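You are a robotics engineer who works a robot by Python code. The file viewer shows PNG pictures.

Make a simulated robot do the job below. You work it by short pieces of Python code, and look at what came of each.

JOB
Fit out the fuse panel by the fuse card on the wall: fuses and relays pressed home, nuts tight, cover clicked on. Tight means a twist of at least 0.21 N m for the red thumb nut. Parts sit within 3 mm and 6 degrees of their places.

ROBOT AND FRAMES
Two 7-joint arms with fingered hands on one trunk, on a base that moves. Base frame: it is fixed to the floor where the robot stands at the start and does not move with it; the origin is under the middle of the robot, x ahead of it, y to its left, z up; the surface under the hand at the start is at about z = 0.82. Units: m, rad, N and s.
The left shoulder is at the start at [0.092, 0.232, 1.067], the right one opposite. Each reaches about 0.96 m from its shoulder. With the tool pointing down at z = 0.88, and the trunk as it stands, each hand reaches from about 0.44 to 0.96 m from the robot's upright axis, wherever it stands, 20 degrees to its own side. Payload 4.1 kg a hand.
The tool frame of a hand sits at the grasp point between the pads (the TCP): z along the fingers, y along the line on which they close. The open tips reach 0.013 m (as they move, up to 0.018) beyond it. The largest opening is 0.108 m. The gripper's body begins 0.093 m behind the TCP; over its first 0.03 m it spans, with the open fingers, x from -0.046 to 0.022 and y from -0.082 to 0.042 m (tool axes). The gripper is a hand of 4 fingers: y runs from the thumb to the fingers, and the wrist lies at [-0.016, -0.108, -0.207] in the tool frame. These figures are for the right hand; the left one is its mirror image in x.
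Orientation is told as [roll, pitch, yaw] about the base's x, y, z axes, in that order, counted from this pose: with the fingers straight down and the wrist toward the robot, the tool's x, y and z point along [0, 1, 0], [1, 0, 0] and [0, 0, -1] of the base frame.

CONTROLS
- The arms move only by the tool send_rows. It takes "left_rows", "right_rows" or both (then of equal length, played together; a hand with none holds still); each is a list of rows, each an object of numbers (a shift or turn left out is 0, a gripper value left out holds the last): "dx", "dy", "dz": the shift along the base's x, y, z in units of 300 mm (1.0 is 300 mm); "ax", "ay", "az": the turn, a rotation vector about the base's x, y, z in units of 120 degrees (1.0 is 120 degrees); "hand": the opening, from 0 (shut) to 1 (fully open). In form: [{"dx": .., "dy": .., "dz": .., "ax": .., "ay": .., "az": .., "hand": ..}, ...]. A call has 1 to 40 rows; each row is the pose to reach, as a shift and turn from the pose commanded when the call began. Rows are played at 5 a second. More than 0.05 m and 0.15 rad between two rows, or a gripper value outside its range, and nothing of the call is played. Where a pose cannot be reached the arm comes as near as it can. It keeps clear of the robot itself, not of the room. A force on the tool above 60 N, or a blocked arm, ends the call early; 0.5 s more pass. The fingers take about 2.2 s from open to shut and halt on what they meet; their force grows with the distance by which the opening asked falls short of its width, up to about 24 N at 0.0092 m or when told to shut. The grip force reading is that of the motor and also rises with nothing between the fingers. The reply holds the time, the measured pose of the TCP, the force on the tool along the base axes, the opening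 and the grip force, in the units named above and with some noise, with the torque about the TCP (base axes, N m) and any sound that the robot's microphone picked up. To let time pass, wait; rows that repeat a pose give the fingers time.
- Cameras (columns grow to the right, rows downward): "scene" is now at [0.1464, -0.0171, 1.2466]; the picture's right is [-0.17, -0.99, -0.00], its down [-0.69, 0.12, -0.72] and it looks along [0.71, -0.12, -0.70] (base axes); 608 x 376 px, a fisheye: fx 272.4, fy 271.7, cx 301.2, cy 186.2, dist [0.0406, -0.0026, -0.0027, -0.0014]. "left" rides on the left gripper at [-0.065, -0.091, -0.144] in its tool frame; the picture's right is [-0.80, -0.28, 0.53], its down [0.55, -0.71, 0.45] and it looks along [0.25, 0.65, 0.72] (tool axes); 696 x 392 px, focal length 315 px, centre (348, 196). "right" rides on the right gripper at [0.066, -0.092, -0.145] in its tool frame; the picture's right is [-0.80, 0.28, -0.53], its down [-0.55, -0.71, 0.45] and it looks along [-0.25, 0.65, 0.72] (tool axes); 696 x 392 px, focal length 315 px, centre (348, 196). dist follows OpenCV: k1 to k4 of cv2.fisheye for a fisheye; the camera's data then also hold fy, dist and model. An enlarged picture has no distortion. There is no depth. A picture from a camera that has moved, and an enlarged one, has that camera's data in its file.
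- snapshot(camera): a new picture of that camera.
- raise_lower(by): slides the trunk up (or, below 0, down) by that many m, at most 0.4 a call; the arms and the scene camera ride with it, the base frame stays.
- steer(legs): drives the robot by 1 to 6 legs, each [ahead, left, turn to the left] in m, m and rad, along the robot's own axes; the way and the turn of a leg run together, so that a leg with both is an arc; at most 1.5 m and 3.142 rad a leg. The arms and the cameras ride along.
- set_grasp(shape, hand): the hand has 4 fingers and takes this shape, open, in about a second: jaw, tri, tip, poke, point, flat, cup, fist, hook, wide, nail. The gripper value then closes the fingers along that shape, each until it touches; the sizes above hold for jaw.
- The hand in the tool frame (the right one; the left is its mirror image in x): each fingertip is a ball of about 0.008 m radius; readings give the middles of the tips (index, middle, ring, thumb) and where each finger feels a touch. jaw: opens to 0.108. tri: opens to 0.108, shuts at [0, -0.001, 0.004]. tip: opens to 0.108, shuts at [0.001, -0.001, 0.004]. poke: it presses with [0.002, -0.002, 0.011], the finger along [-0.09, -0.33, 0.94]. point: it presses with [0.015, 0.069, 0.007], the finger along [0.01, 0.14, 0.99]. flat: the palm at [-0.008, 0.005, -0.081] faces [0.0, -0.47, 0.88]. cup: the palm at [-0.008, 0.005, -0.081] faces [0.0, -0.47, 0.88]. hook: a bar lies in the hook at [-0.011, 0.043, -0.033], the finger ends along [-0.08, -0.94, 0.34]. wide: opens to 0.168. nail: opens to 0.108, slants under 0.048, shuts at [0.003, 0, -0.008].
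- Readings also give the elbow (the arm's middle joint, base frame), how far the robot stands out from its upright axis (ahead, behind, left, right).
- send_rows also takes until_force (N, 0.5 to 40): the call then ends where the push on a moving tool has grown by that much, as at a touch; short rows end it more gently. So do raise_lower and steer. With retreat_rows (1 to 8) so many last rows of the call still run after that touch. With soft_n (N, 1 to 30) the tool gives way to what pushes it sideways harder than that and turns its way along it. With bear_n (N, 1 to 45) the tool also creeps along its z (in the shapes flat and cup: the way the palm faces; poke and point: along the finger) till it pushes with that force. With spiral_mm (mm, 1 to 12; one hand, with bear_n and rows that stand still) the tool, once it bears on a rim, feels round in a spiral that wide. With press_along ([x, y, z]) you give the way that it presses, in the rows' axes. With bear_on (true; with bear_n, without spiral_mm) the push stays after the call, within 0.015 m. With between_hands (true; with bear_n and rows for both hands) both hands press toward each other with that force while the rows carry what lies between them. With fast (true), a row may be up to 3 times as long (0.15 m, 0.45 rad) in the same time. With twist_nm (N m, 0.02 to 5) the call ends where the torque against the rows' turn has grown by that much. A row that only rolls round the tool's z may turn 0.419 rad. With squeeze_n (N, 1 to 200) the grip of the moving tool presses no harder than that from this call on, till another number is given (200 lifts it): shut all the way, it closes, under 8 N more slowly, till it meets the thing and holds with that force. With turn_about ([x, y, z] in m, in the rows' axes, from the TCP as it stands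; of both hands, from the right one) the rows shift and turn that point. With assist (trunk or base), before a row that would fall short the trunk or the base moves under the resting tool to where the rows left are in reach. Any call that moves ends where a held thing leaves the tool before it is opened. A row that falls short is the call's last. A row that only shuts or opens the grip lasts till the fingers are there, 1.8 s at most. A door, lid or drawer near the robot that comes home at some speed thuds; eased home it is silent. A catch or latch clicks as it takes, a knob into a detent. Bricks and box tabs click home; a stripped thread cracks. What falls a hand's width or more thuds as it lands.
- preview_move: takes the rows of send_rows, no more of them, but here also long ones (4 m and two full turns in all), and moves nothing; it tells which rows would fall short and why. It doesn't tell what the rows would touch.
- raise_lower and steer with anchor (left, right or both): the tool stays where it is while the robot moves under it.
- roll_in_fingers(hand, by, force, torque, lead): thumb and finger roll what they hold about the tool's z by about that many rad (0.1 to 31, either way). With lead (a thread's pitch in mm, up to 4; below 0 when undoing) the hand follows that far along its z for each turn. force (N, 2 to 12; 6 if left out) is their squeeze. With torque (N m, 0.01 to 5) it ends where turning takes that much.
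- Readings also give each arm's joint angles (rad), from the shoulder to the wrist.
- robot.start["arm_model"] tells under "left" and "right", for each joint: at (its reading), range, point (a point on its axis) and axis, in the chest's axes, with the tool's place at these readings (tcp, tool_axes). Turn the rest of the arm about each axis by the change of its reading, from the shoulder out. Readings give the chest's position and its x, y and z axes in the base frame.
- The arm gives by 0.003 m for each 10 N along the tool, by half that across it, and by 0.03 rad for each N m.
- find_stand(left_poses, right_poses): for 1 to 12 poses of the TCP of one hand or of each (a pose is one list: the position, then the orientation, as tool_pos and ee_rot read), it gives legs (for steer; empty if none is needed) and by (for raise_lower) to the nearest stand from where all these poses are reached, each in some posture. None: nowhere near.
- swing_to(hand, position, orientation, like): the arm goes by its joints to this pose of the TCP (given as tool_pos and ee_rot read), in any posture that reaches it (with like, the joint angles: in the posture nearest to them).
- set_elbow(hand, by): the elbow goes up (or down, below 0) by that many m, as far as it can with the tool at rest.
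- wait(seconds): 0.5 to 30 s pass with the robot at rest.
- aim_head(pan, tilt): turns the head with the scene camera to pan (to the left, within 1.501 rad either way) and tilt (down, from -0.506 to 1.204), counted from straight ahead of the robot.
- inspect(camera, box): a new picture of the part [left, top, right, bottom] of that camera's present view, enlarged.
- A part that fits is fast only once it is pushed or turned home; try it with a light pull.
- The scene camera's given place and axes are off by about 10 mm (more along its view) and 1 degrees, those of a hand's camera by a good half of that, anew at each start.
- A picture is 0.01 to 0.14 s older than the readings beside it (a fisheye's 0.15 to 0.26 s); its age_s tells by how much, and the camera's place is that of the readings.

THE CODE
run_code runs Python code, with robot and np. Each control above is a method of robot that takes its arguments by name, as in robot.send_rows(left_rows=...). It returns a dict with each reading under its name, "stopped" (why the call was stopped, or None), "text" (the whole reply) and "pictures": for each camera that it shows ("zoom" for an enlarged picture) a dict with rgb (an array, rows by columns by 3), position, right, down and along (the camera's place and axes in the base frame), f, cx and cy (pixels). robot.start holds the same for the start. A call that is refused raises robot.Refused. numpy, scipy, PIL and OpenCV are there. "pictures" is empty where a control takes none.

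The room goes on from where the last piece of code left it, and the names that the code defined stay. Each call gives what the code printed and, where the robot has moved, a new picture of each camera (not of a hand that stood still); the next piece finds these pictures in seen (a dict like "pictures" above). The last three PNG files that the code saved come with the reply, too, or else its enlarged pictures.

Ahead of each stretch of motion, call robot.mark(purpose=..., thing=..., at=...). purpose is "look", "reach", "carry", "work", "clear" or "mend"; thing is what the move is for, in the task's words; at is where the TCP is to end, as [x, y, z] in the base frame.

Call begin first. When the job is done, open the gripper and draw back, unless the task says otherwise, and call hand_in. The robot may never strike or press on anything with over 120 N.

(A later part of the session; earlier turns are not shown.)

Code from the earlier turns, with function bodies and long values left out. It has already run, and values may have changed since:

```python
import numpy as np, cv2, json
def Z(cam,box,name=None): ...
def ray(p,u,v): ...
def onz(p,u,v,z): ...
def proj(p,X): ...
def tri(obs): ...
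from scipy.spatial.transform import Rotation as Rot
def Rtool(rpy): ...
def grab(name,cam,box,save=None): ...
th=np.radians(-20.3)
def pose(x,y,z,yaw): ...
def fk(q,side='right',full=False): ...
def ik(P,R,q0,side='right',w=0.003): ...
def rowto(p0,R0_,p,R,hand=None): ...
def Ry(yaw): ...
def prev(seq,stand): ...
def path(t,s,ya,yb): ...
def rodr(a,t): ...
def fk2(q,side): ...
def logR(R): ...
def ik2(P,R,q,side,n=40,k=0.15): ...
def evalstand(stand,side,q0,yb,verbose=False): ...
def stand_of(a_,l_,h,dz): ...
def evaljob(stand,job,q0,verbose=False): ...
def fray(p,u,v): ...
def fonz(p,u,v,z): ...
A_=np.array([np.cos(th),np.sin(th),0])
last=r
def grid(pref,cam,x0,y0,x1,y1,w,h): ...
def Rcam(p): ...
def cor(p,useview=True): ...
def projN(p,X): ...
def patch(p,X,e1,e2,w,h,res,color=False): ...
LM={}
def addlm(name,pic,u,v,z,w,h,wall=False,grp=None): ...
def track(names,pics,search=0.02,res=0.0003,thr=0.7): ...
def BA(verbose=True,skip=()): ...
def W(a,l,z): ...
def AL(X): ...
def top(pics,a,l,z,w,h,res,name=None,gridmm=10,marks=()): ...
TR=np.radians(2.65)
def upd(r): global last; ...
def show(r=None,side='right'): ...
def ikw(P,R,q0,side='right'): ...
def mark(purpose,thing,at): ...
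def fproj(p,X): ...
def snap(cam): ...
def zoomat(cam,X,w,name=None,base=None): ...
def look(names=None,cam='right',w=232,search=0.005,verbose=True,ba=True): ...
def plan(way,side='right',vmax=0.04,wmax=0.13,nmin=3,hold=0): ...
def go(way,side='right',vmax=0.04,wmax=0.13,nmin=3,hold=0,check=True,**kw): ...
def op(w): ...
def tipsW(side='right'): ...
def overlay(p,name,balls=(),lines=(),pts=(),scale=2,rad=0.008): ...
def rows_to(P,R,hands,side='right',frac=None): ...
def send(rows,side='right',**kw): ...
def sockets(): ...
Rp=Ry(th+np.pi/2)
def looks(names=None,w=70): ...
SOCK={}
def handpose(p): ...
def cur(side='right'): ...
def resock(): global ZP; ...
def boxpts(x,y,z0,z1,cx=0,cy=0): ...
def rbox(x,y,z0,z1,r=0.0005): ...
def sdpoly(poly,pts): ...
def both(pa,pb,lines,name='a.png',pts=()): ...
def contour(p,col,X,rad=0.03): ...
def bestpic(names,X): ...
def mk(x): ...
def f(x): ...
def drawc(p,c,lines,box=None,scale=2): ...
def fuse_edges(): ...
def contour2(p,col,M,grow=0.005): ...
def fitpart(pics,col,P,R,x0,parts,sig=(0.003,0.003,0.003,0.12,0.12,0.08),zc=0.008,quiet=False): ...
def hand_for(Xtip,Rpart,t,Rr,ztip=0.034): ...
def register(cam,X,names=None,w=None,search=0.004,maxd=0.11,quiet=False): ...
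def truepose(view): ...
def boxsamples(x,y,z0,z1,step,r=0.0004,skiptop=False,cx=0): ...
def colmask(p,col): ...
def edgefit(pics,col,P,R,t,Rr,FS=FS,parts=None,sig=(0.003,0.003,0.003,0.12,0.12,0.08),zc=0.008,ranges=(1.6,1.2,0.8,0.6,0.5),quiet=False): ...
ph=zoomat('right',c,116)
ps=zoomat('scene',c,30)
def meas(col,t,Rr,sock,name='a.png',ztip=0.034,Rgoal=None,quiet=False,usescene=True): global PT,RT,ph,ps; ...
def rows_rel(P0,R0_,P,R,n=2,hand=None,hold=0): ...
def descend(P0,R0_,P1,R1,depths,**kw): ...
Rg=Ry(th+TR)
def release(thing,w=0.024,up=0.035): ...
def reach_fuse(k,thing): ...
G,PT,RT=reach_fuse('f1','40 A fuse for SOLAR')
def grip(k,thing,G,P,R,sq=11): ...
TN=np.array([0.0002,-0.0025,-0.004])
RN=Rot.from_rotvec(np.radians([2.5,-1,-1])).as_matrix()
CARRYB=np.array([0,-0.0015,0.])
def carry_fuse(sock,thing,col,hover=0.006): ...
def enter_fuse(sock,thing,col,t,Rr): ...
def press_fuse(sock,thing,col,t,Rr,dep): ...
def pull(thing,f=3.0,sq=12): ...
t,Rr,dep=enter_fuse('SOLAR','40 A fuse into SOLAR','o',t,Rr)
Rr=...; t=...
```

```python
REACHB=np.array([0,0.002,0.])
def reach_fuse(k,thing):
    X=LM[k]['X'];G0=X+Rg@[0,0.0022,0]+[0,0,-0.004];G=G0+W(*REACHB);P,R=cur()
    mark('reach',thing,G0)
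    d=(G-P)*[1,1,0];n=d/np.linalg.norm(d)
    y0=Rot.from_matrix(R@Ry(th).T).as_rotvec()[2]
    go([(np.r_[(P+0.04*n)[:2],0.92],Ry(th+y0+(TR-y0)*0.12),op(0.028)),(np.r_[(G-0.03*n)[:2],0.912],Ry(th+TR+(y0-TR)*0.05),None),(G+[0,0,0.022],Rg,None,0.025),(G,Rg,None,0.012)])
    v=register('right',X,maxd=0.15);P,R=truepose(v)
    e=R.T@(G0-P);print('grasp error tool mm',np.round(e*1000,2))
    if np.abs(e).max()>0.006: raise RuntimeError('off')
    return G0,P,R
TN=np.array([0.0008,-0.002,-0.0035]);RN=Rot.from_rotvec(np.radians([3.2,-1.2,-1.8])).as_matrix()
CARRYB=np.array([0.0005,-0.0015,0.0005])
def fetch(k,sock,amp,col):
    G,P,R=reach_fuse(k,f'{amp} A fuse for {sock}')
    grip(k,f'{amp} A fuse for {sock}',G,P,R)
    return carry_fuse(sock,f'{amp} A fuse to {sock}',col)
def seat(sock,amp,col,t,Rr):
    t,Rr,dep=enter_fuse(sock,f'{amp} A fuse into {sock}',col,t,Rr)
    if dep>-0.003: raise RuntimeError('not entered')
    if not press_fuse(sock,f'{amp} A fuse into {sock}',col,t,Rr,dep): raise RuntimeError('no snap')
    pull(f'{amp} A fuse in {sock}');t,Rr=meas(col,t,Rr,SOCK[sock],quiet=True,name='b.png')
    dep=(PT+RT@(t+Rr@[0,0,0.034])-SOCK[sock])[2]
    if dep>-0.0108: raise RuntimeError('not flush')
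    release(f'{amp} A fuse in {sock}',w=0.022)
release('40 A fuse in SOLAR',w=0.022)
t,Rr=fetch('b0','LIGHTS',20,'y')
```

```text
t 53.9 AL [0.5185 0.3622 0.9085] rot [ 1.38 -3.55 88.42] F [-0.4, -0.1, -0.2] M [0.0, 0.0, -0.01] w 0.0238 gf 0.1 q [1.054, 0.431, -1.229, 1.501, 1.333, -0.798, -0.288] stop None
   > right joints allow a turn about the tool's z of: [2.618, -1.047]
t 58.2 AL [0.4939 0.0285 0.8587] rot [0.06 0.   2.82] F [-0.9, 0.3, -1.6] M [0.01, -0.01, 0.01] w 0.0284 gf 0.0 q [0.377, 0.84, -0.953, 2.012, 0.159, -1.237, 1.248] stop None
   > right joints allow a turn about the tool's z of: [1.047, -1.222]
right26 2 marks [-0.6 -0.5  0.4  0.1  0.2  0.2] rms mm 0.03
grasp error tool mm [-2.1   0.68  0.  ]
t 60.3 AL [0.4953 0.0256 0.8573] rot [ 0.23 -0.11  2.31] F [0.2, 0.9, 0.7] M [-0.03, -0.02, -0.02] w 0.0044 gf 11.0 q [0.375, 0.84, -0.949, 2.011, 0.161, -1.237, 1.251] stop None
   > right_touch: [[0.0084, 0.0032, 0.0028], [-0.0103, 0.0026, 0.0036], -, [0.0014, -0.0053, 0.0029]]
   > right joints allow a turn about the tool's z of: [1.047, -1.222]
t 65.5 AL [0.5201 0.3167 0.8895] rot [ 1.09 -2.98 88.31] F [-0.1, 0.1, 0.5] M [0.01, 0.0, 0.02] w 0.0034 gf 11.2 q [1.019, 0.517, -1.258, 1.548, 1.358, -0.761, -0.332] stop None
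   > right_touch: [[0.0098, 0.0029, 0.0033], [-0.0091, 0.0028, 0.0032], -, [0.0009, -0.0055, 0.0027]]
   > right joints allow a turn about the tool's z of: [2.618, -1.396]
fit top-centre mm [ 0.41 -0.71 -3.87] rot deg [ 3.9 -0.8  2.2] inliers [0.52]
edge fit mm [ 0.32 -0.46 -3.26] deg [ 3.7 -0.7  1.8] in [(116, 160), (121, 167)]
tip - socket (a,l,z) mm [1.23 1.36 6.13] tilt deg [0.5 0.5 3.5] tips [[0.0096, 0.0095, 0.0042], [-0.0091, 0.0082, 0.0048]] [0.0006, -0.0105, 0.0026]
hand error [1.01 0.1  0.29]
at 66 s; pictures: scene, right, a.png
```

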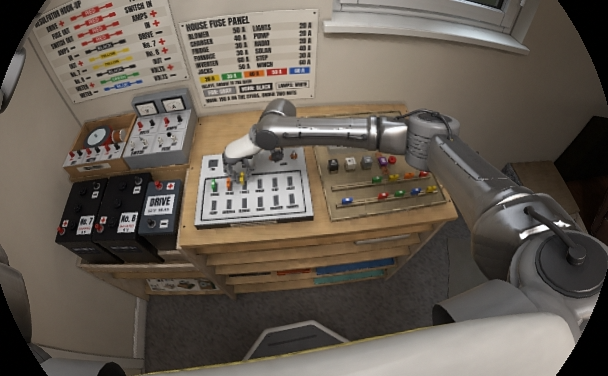

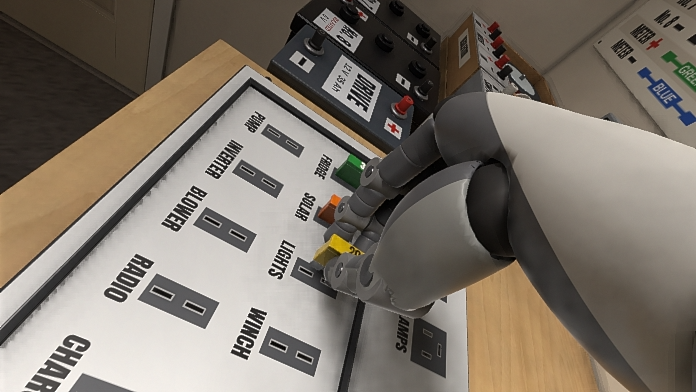

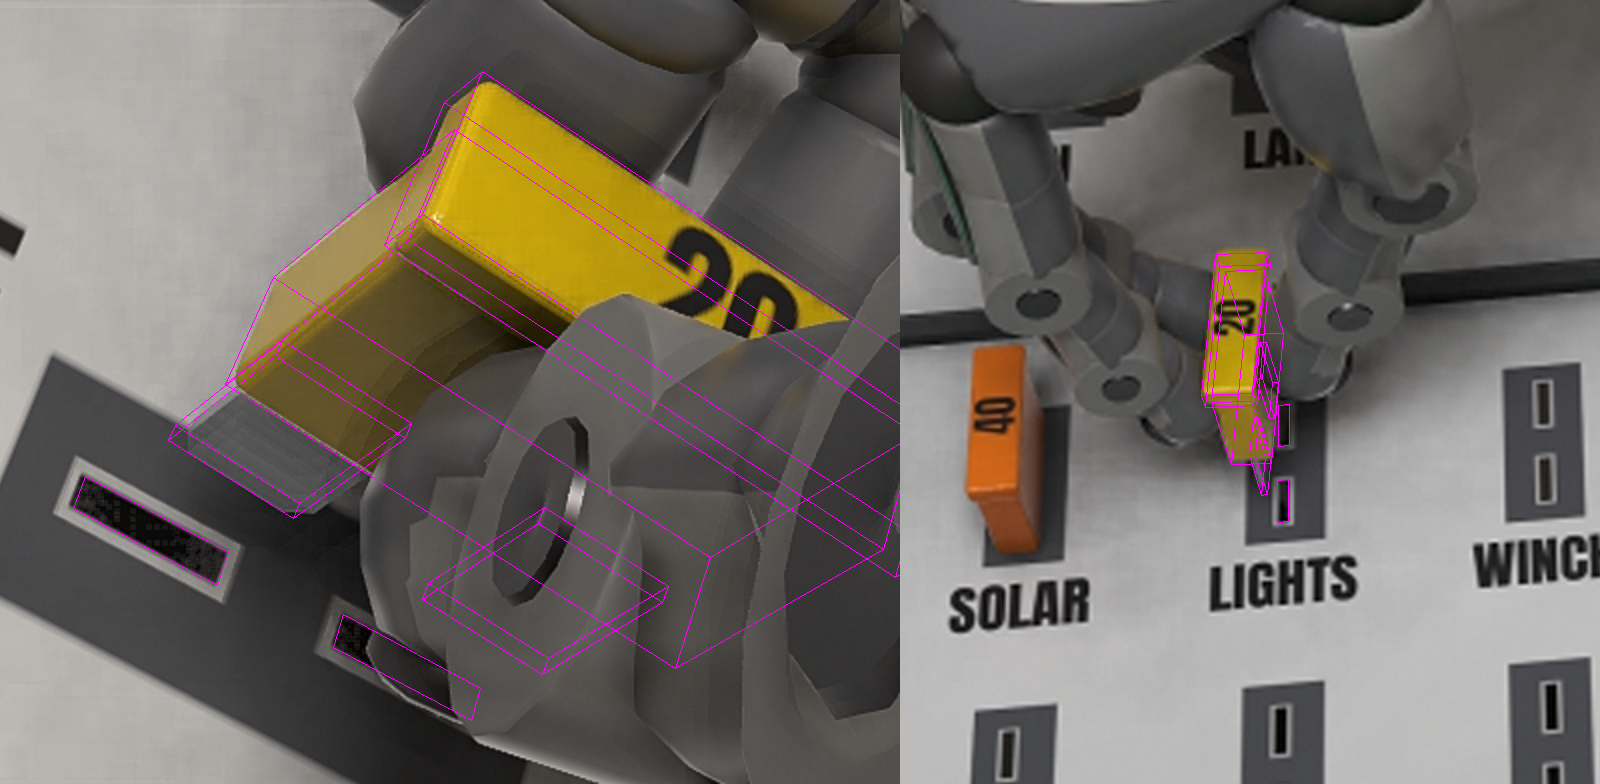

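```python
seat('LIGHTS',20,'y',t,Rr)
REACHB=np.array([0,0.001,0.]);RN=Rot.from_rotvec(np.radians([3.5,-1.0,0])).as_matrix();TN=np.array([0.0006,-0.0014,-0.0033])
t,Rr=fetch('f0','WINCH',60,'b')
```

```text
t 67.2 AL [0.5194 0.3169 0.8781] rot [ 0.34 -3.44 91.92] F [-0.7, -0.4, 2.8] M [0.01, 0.07, -0.02] w 0.0038 gf 11.4 q [1.023, 0.506, -1.272, 1.508, 1.433, -0.749, -0.457] stop None
   > right_touch: [[0.0099, 0.003, 0.0043], [-0.0087, 0.0035, 0.0027], -, [0.0015, -0.0051, 0.0032]]
   > right joints allow a turn about the tool's z of: [2.793, -1.222]
edge fit mm [ 0.51 -0.95 -4.5 ] deg [4.  0.8 1.5] in [(133, 161), (136, 169)]
tip - socket (a,l,z) mm [-0.37 -0.05 -4.94] tilt deg [ 0.4  1.3 -0.4] tips [[0.0096, 0.0095, 0.0042], [-0.0091, 0.0082, 0.0048]] [0.0006, -0.0105, 0.0026]
t 68.9 AL [0.5202 0.3174 0.867 ] rot [ 0.17 -3.67 91.86] F [-2.2, -1.3, 18.2] M [-0.01, 0.04, 0.02] w 0.0035 gf 21.6 q [1.012, 0.494, -1.274, 1.484, 1.433, -0.738, -0.482] stop None
   > right_touch: [[0.0095, 0.0026, 0.0041], [-0.0079, 0.0031, 0.0038], -, [0.0006, -0.0054, 0.0027]]
   > right joints allow a turn about the tool's z of: [2.618, -1.222]
   > heard: snap
t 70.0 AL [0.5201 0.3159 0.8688] rot [ 0.34 -3.38 91.98] F [1.7, 1.3, -3.0] M [0.04, -0.04, 0.02] w 0.0029 gf 12.0 q [1.012, 0.503, -1.274, 1.504, 1.422, -0.745, -0.461] stop None
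   > right_touch: [[0.0095, 0.003, 0.0039], [-0.009, 0.0026, 0.0041], -, [0.0011, -0.0051, 0.0029]]
   > right joints allow a turn about the tool's z of: [2.793, -1.222]
edge fit mm [ 0.79 -1.34 -4.46] deg [ 2.6 -0.3  1. ] in [(138, 161), (152, 183)]
tip - socket (a,l,z) mm [ -0.4    0.31 -12.34] tilt deg [-1.   0.1 -0.8] tips [[0.01, 0.0081, 0.0035], [-0.0092, 0.0086, 0.0035]] [0.0007, -0.0101, 0.003]
t 71.5 AL [0.5181 0.3153 0.9049] rot [ 0.34 -3.38 91.98] F [0.9, -0.4, 0.4] M [-0.01, -0.01, 0.01] w 0.0223 gf 0.0 q [1.047, 0.539, -1.25, 1.576, 1.422, -0.785, -0.403] stop None
   > right joints allow a turn about the tool's z of: [2.618, -1.571]
t 76.2 AL [0.4321 0.0253 0.8592] rot [-0.06  0.23  2.6 ] F [-0.4, 0.3, -1.1] M [0.01, 0.04, 0.0] w 0.0272 gf 0.0 q [0.284, 0.892, -1.0, 2.157, 0.065, -1.292, 1.321] stop None
   > right joints allow a turn about the tool's z of: [1.396, -1.396]
right33 3 marks [-2.5  1.6 -0.9 -0.6 -1.   0.1] rms mm 0.07
grasp error tool mm [-0.95  1.08  0.75]
t 77.9 AL [0.4333 0.0246 0.8591] rot [-0.06  0.23  2.6 ] F [1.1, -0.2, -0.4] M [0.0, -0.03, 0.01] w 0.0054 gf 9.0 q [0.286, 0.892, -0.998, 2.152, 0.066, -1.286, 1.321] stop None
   > right_touch: [[0.0106, 0.0019, 0.0046], -, -, [0.0003, -0.0066, 0.0012]]
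   > right joints allow a turn about the tool's z of: [1.396, -1.222]
t 82.2 AL [0.5206 0.273  0.8882] rot [ 1.03 -3.44 90.2 ] F [-0.4, 0.2, 0.2] M [0.01, 0.01, 0.01] w 0.0036 gf 11.5 q [1.03, 0.623, -1.3, 1.6, 1.475, -0.719, -0.442] stop None
   > right_touch: [[0.01, 0.0037, 0.0024], [-0.0087, 0.0004, 0.0028], -, [0.0008, -0.0051, 0.0024]]
   > right joints allow a turn about the tool's z of: [2.618, -2.618]
fit top-centre mm [-0.24 -1.11 -3.19] rot deg [ 3.5 -0.5  6.7] inliers [0.63]
edge fit mm [ 0.13 -1.75 -3.9 ] deg [ 2.5 -0.3  5.9] in [(108, 153), (139, 162)]
tip - socket (a,l,z) mm [1.9  1.85 5.93] tilt deg [-1.   0.9  5.7] tips [[0.0092, 0.0087, 0.0043], [-0.0103, 0.0066, 0.0043]] [0.0016, -0.0108, 0.0041]
hand error [ 1.93  1.63 -0.65]
at 82 s; pictures: scene, right, b.png, a.png
```

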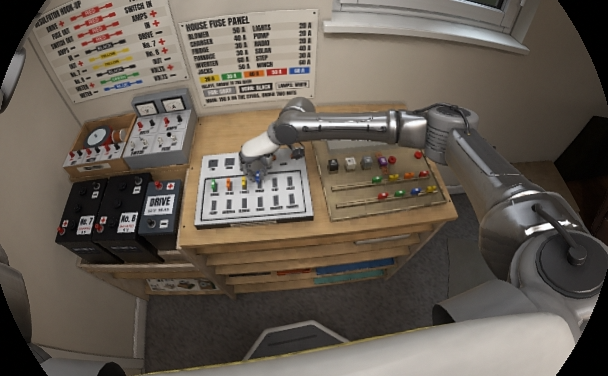

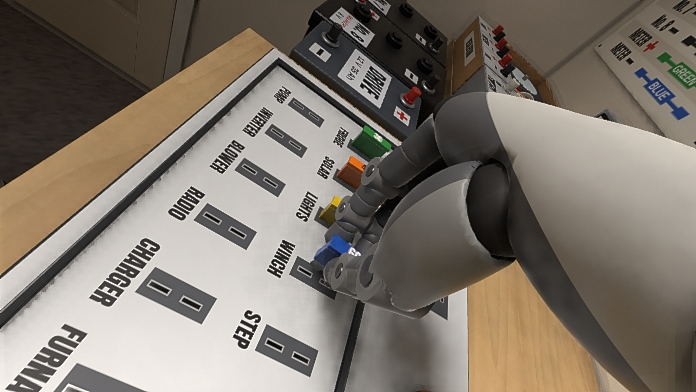

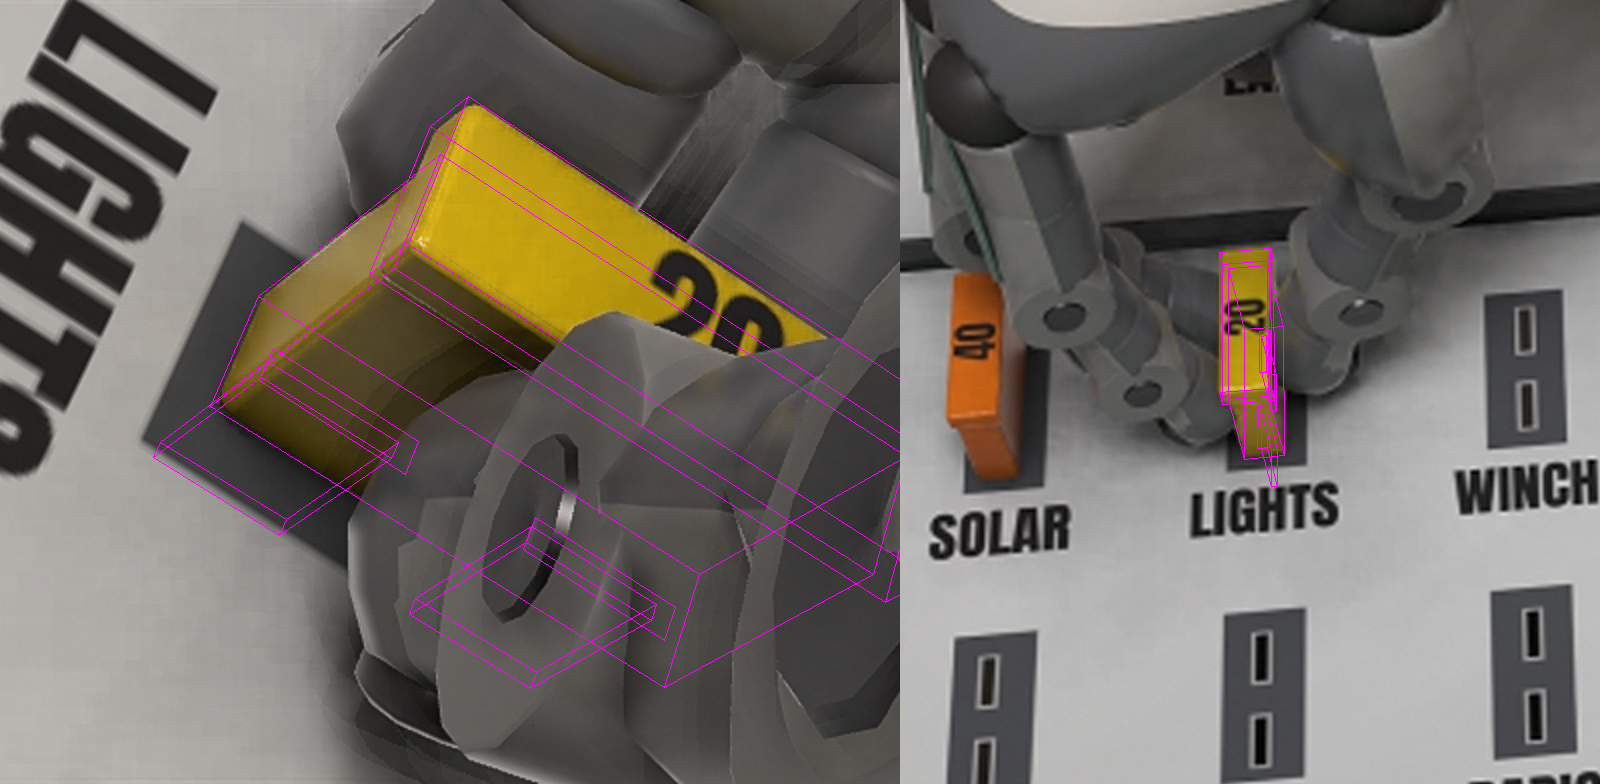

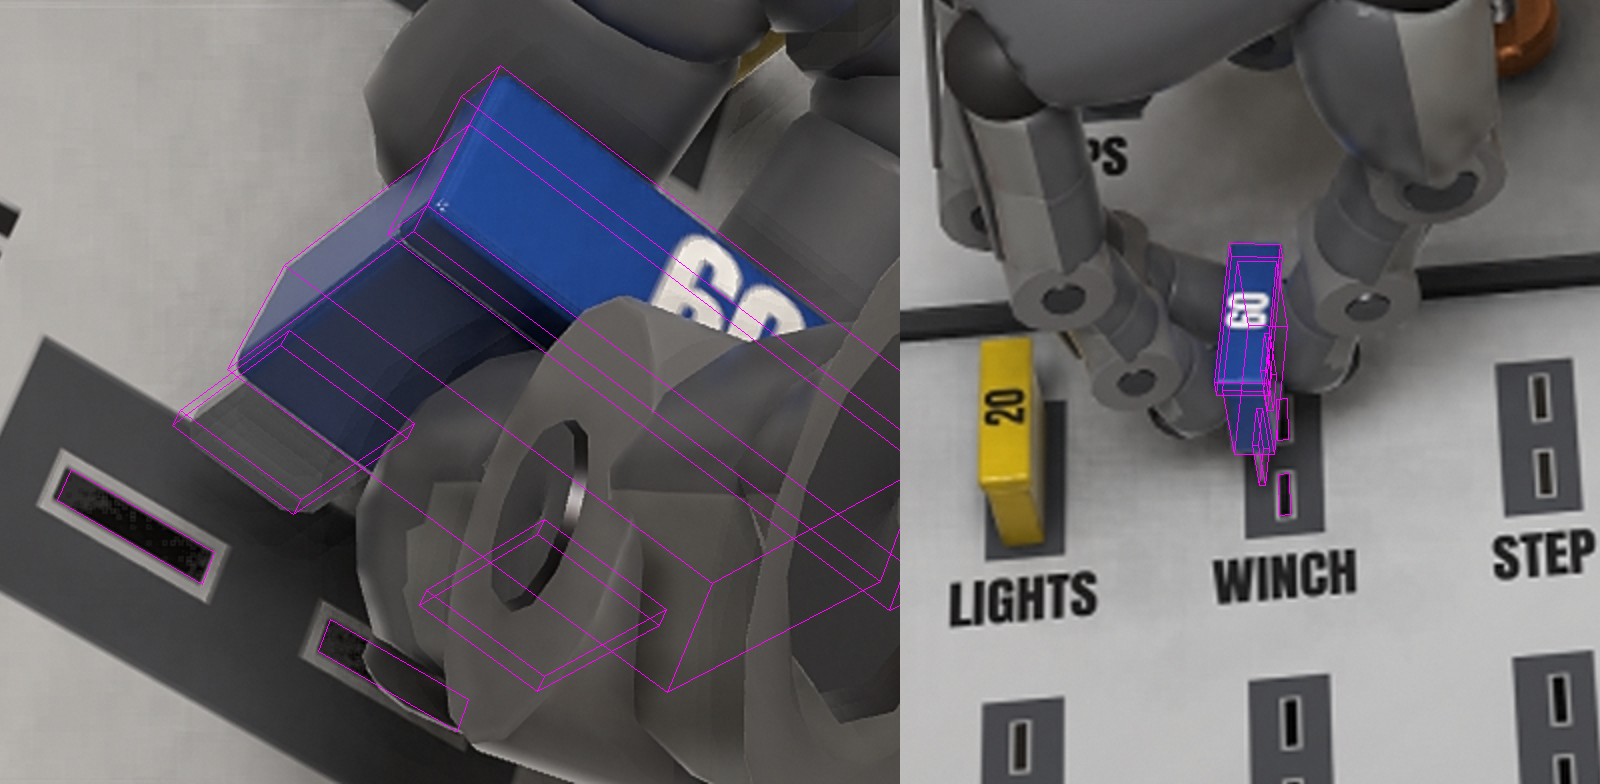

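```python
def enter_fuse(sock,thing,col,t,Rr):
    S=SOCK[sock]
    Pt,Rt=hand_for(S+[0,0,0.002]-0.0004*A_,Rp,t,Rr)
    Pt[2]=min(Pt[2],PT[2]);Pt[:2]=PT[:2]+(Pt-PT)[:2]*0.85
    mark('work',thing,Pt-[0,0,0.014])
    rows=[rowto(PT,RT,Pt-[0,0,d],Rt) for d in [0,0.002,0.004,0.006,0.008,0.0105]]
    if Rot.from_matrix(Rt@RT.T).magnitude()>0.06: rows=[{k:v*0.6 for k,v in rows[0].items()}]+rows
    send(rows,until_force=5)
    t,Rr=meas(col,t,Rr,S,quiet=True)
    return t,Rr,(PT+RT@(t+Rr@[0,0,0.034])-S)[2]
seat('WINCH',60,'b',t,Rr)
CARRYB=np.array([-0.0005,-0.002,0.0005])
t,Rr=fetch('b2','STEP',30,'g')
```

```text
t 84.1 AL [0.5188 0.2718 0.8754] rot [ 0.   -2.46 95.93] F [0.8, -0.1, 3.7] M [0.0, -0.03, 0.05] w 0.0039 gf 10.8 q [1.044, 0.6, -1.316, 1.553, 1.559, -0.745, -0.6] stop None
   > right_touch: [[0.0094, 0.0031, 0.0039], [-0.0088, 0.0011, 0.0026], -, [-0.0005, -0.0056, 0.0029]]
   > right joints allow a turn about the tool's z of: [2.793, -2.443]
edge fit mm [ 0.3  -2.25 -4.99] deg [3.  0.4 5.5] in [(109, 152), (145, 214)]
tip - socket (a,l,z) mm [-0.65 -0.26 -5.63] tilt deg [ 0.3  0.5 -0.4] tips [[0.0092, 0.0087, 0.0043], [-0.0102, 0.0056, 0.0039]] [0.0016, -0.0108, 0.0041]
t 85.8 AL [0.5202 0.2709 0.867 ] rot [-0.11 -2.75 95.82] F [-0.3, -2.4, 21.0] M [-0.04, 0.08, -0.07] w 0.0028 gf 22.0 q [1.031, 0.588, -1.312, 1.527, 1.559, -0.74, -0.623] stop None
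   > right_touch: [[0.0095, 0.0029, 0.0032], [-0.0058, 0.0018, 0.003], -, [-0.0001, -0.0056, 0.0028]]
   > right joints allow a turn about the tool's z of: [2.967, -2.094]
   > heard: snap
t 86.9 AL [0.5183 0.2702 0.8698] rot [ 0.17 -2.46 95.93] F [0.2, 1.1, -3.7] M [0.03, -0.01, -0.03] w 0.0019 gf 12.4 q [1.033, 0.597, -1.312, 1.545, 1.553, -0.747, -0.607] stop None
   > right_touch: [[0.0099, 0.0036, 0.0045], [-0.0096, 0.0018, 0.0051], -, [0.0, -0.0054, 0.0019]]
   > right joints allow a turn about the tool's z of: [2.793, -2.443]
edge fit mm [ 0.2  -1.49 -4.32] deg [1.9 0.  4.9] in [(108, 153), (138, 203)]
tip - socket (a,l,z) mm [ -0.57   0.06 -12.17] tilt deg [-0.7  0.4 -0.9] tips [[0.0086, 0.0096, 0.0038], [-0.0107, 0.0065, 0.0049]] [0.0015, -0.0092, 0.0025]
t 89.0 AL [0.5177 0.2696 0.9059] rot [ 0.06 -2.46 95.93] F [-0.6, 0.3, -0.3] M [-0.02, 0.01, 0.01] w 0.0234 gf 0.1 q [1.068, 0.639, -1.29, 1.621, 1.552, -0.78, -0.545] stop None
   > right joints allow a turn about the tool's z of: [2.618, -2.618]
t 93.7 AL [ 0.4999 -0.0848  0.8594] rot [0.17 0.11 2.88] F [0.4, -0.8, 0.3] M [-0.03, 0.02, 0.0] w 0.028 gf 0.0 q [0.302, 1.098, -0.911, 1.991, 0.265, -0.969, 1.237] stop None
   > right joints allow a turn about the tool's z of: [1.396, -0.873]
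right40 5 marks [-1.   0.9  0.  -0.  -0.6 -0.4] rms mm 0.03
grasp error tool mm [ 0.66  0.16 -0.72]
t 95.4 AL [ 0.4987 -0.0855  0.8591] rot [0.17 0.11 2.88] F [0.0, 1.1, -0.4] M [0.02, -0.01, -0.05] w 0.0058 gf 11.2 q [0.304, 1.098, -0.911, 1.991, 0.267, -0.97, 1.236] stop None
   > right_touch: [[0.01, 0.0022, 0.0036], [-0.009, 0.003, 0.0023], -, [0.0012, -0.0046, 0.0019]]
   > right joints allow a turn about the tool's z of: [1.396, -0.873]
t 99.8 AL [0.5189 0.2256 0.8902] rot [ 0.63 -3.44 89.97] F [-0.9, 0.4, 0.0] M [0.0, -0.03, 0.0] w 0.0058 gf 10.7 q [1.028, 0.738, -1.328, 1.681, 1.52, -0.682, -0.478] stop None
   > right_touch: [[0.0105, 0.0023, 0.0029], [-0.0086, 0.0034, 0.0031], -, [0.0009, -0.0049, 0.0023]]
   > right joints allow a turn about the tool's z of: [2.443, -2.793]
fit top-centre mm [-0.07 -0.51 -4.03] rot deg [ 3.9 -0.3  1.7] inliers [0.55]
edge fit mm [ 0.22 -0.99 -4.52] deg [ 3.1 -0.4  1.3] in [(114, 157), (143, 203)]
tip - socket (a,l,z) mm [-0.14  0.77  8.52] tilt deg [-0.4  0.3  1.4] tips [[0.0106, 0.0078, 0.0041], [-0.0102, 0.0081, 0.004]] [0.0007, -0.0104, 0.003]
hand error [-0.32  0.18  1.28]
at 100 s; pictures: scene, right, b.png, a.png
```

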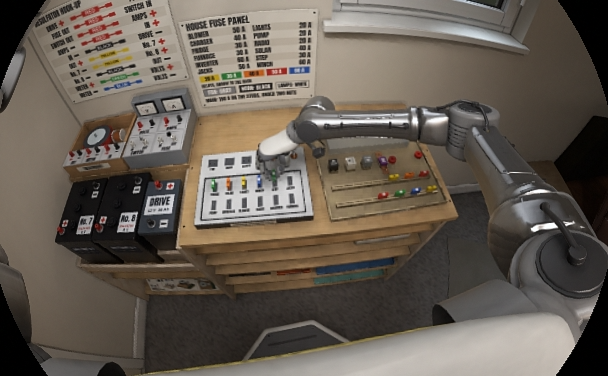

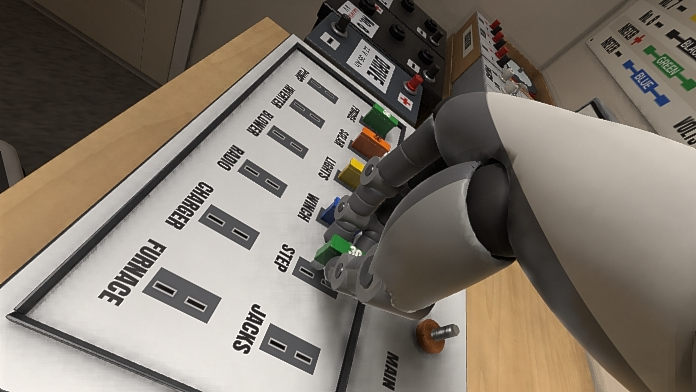

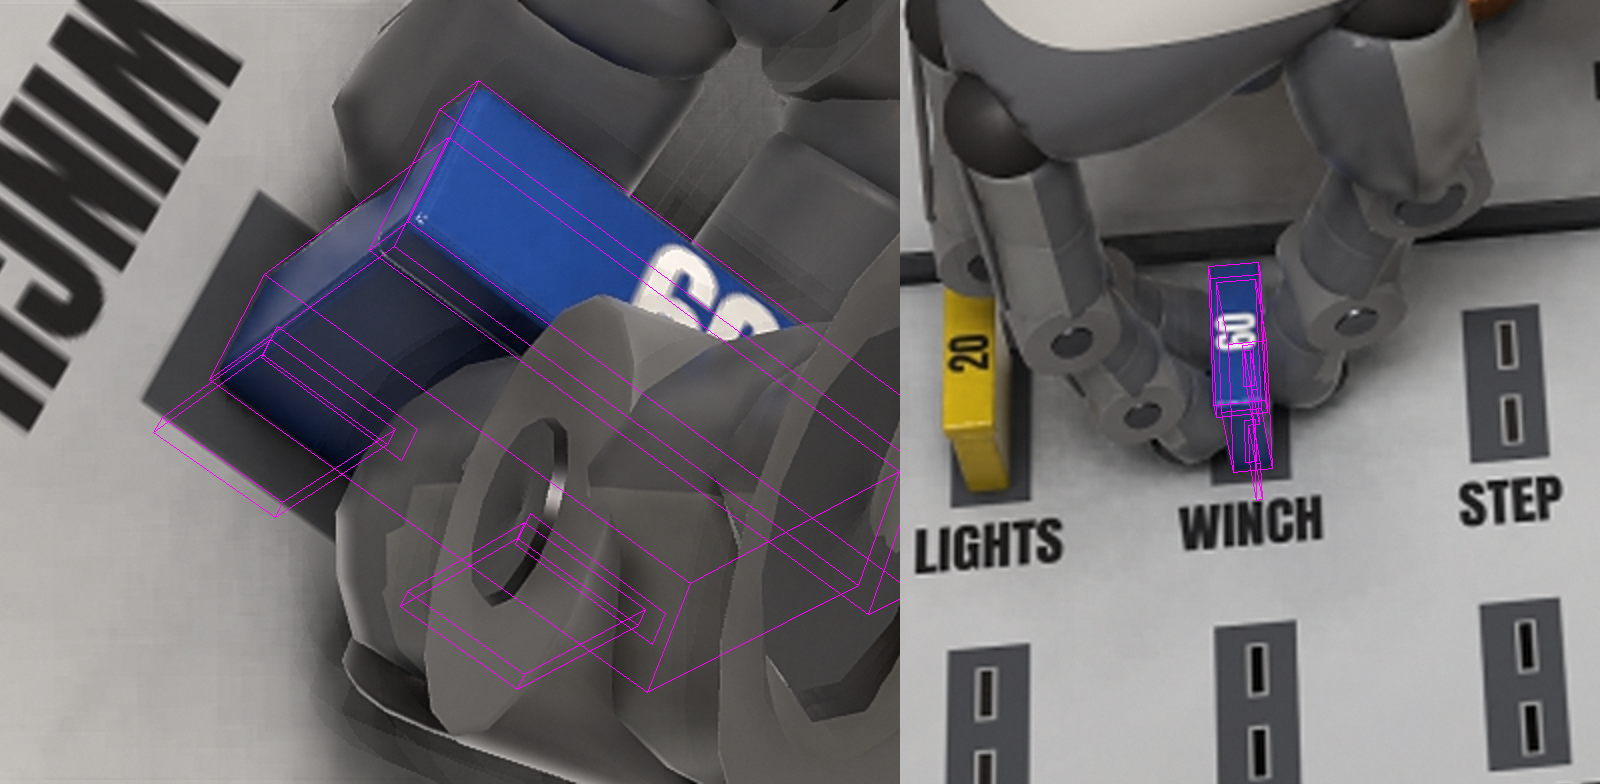

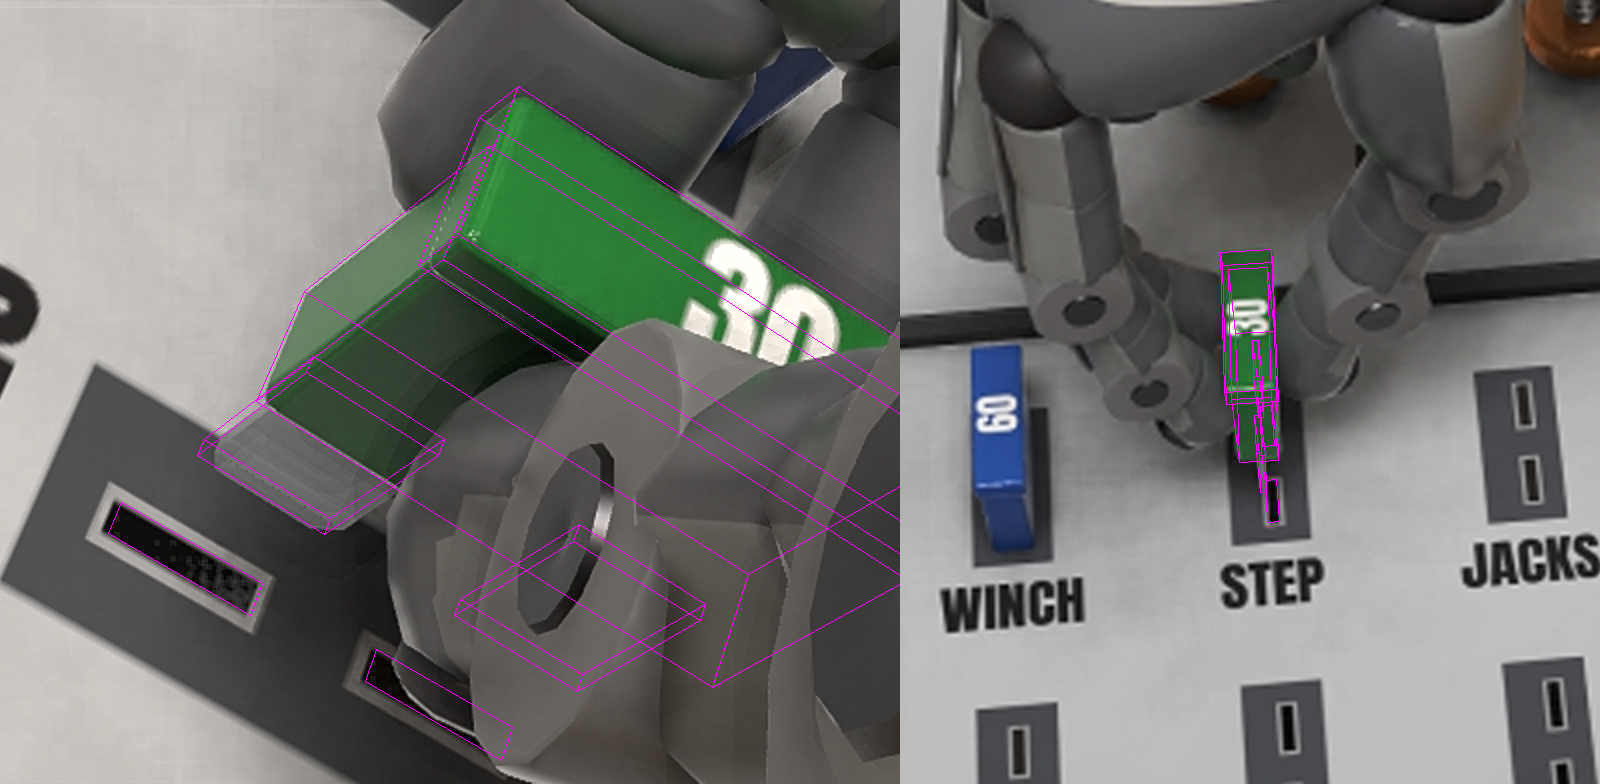

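```python
KEEP={}
def keep(name,X,w=116,cam='right',view=None):
    p=zoomat(cam,X,w);p['view']=view or (ph['view'] if cam=='right' else ps['view']);KEEP[name]=p;return p
keep('stud1_a',W(0.612,0.227,0.87))
seat('STEP',30,'g',t,Rr)
t,Rr=fetch('f2','JACKS',50,'r')
```

```text
t 101.6 AL [0.5194 0.2256 0.8748] rot [ 0.23 -3.32 91.35] F [-1.3, 0.2, 4.4] M [-0.01, 0.01, 0.01] w 0.006 gf 11.2 q [1.021, 0.717, -1.346, 1.641, 1.546, -0.668, -0.541] stop None
   > right_touch: [[0.01, 0.0027, 0.0028], [-0.0092, 0.004, 0.0032], -, [0.0013, -0.0049, 0.003]]
   > right joints allow a turn about the tool's z of: [2.618, -2.618]
edge fit mm [ 0.3  -1.04 -5.24] deg [5.1 0.2 1.2] in [(113, 158), (150, 235)]
tip - socket (a,l,z) mm [-0.45  0.02 -5.65] tilt deg [ 1.8  0.4 -0.1] tips [[0.0089, 0.0083, 0.0034], [-0.0105, 0.0083, 0.0027]] [0.0013, -0.0111, 0.0017]
t 103.3 AL [0.5202 0.2251 0.8668] rot [ 0.11 -3.32 91.12] F [-4.3, -2.1, 19.9] M [-0.09, 0.05, -0.03] w 0.0039 gf 22.0 q [1.009, 0.703, -1.344, 1.616, 1.55, -0.665, -0.564] stop None
   > right_touch: [[0.01, 0.0028, 0.003], [-0.007, 0.0024, 0.0027], -, [0.0008, -0.0049, 0.0037]]
   > right joints allow a turn about the tool's z of: [2.793, -2.618]
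   > heard: snap
t 104.4 AL [0.5195 0.2258 0.8691] rot [ 0.4  -3.21 91.29] F [-1.0, -0.1, -4.7] M [-0.01, -0.04, 0.01] w 0.0044 gf 12.7 q [1.012, 0.71, -1.342, 1.63, 1.548, -0.672, -0.553] stop None
   > right_touch: [[0.0091, 0.0035, 0.0028], [-0.0093, 0.0026, 0.0031], -, [0.0008, -0.0053, 0.0027]]
   > right joints allow a turn about the tool's z of: [2.618, -2.618]
edge fit mm [ 0.59 -1.03 -4.77] deg [ 4.2 -0.6  1.3] in [(118, 154), (151, 200)]
tip - socket (a,l,z) mm [ -0.52  -0.1  -12.32] tilt deg [ 0.9 -0.1 -0.1] tips [[0.0091, 0.0082, 0.0037], [-0.0091, 0.0072, 0.0033]] [0.0006, -0.0102, 0.0033]
t 106.6 AL [0.518  0.2251 0.9062] rot [ 0.4  -3.27 91.29] F [-0.2, 0.7, 0.2] M [0.0, -0.01, 0.02] w 0.0228 gf 0.0 q [1.045, 0.752, -1.321, 1.705, 1.541, -0.703, -0.49] stop None
   > right joints allow a turn about the tool's z of: [2.443, -2.793]
t 111.1 AL [ 0.4413 -0.0897  0.8584] rot [0.06 0.52 2.77] F [-0.7, 0.2, 0.3] M [-0.05, 0.01, 0.0] w 0.0268 gf 0.1 q [0.199, 1.171, -0.934, 2.128, 0.157, -0.991, 1.337] stop None
   > right joints allow a turn about the tool's z of: [1.222, -1.047]
right47 3 marks [ 1.3  0.9 -0.2  0.  -0.2 -0.9] rms mm 0.07
grasp error tool mm [ 1.3  -0.98  0.6 ]
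t 112.9 AL [ 0.4402 -0.0881  0.8585] rot [-0.06 -0.17  2.48] F [0.8, 0.7, 0.0] M [0.03, -0.01, -0.02] w 0.0021 gf 11.5 q [0.19, 1.162, -0.93, 2.129, 0.133, -0.997, 1.347] stop None
   > right_touch: [[0.0104, 0.0009, 0.0053], [-0.0101, 0.0028, 0.0033], -, [0.001, -0.006, 0.0036]]
   > right joints allow a turn about the tool's z of: [1.222, -1.047]
t 117.3 AL [0.5181 0.1787 0.8886] rot [ 0.8  -3.67 90.2 ] F [0.0, 0.1, 0.3] M [-0.01, 0.01, 0.01] w 0.0014 gf 11.3 q [1.052, 0.841, -1.393, 1.712, 1.656, -0.625, -0.595] stop None
   > right_touch: [[0.0094, 0.0008, 0.0038], [-0.0089, 0.0023, 0.0042], -, [0.0012, -0.006, 0.0034]]
   > right joints allow a turn about the tool's z of: [0.175, -2.793]
fit top-centre mm [-0.64  0.79 -4.15] rot deg [14.3  0.8 -1.1] inliers [0.23]
edge fit mm [-1.2  -1.91 -4.45] deg [7.6 2.8 1.5] in [(87, 118), (103, 190)]
tip - socket (a,l,z) mm [-1.96 -3.42  7.45] tilt deg [3.8 3.7 1.2] tips [[0.0098, 0.0064, 0.0051], [-0.009, 0.0072, 0.0036]] [0.0004, -0.0123, 0.0029]
hand error [-1.55 -0.59  0.22]
at 117 s; pictures: scene, right, b.png, a.png
```

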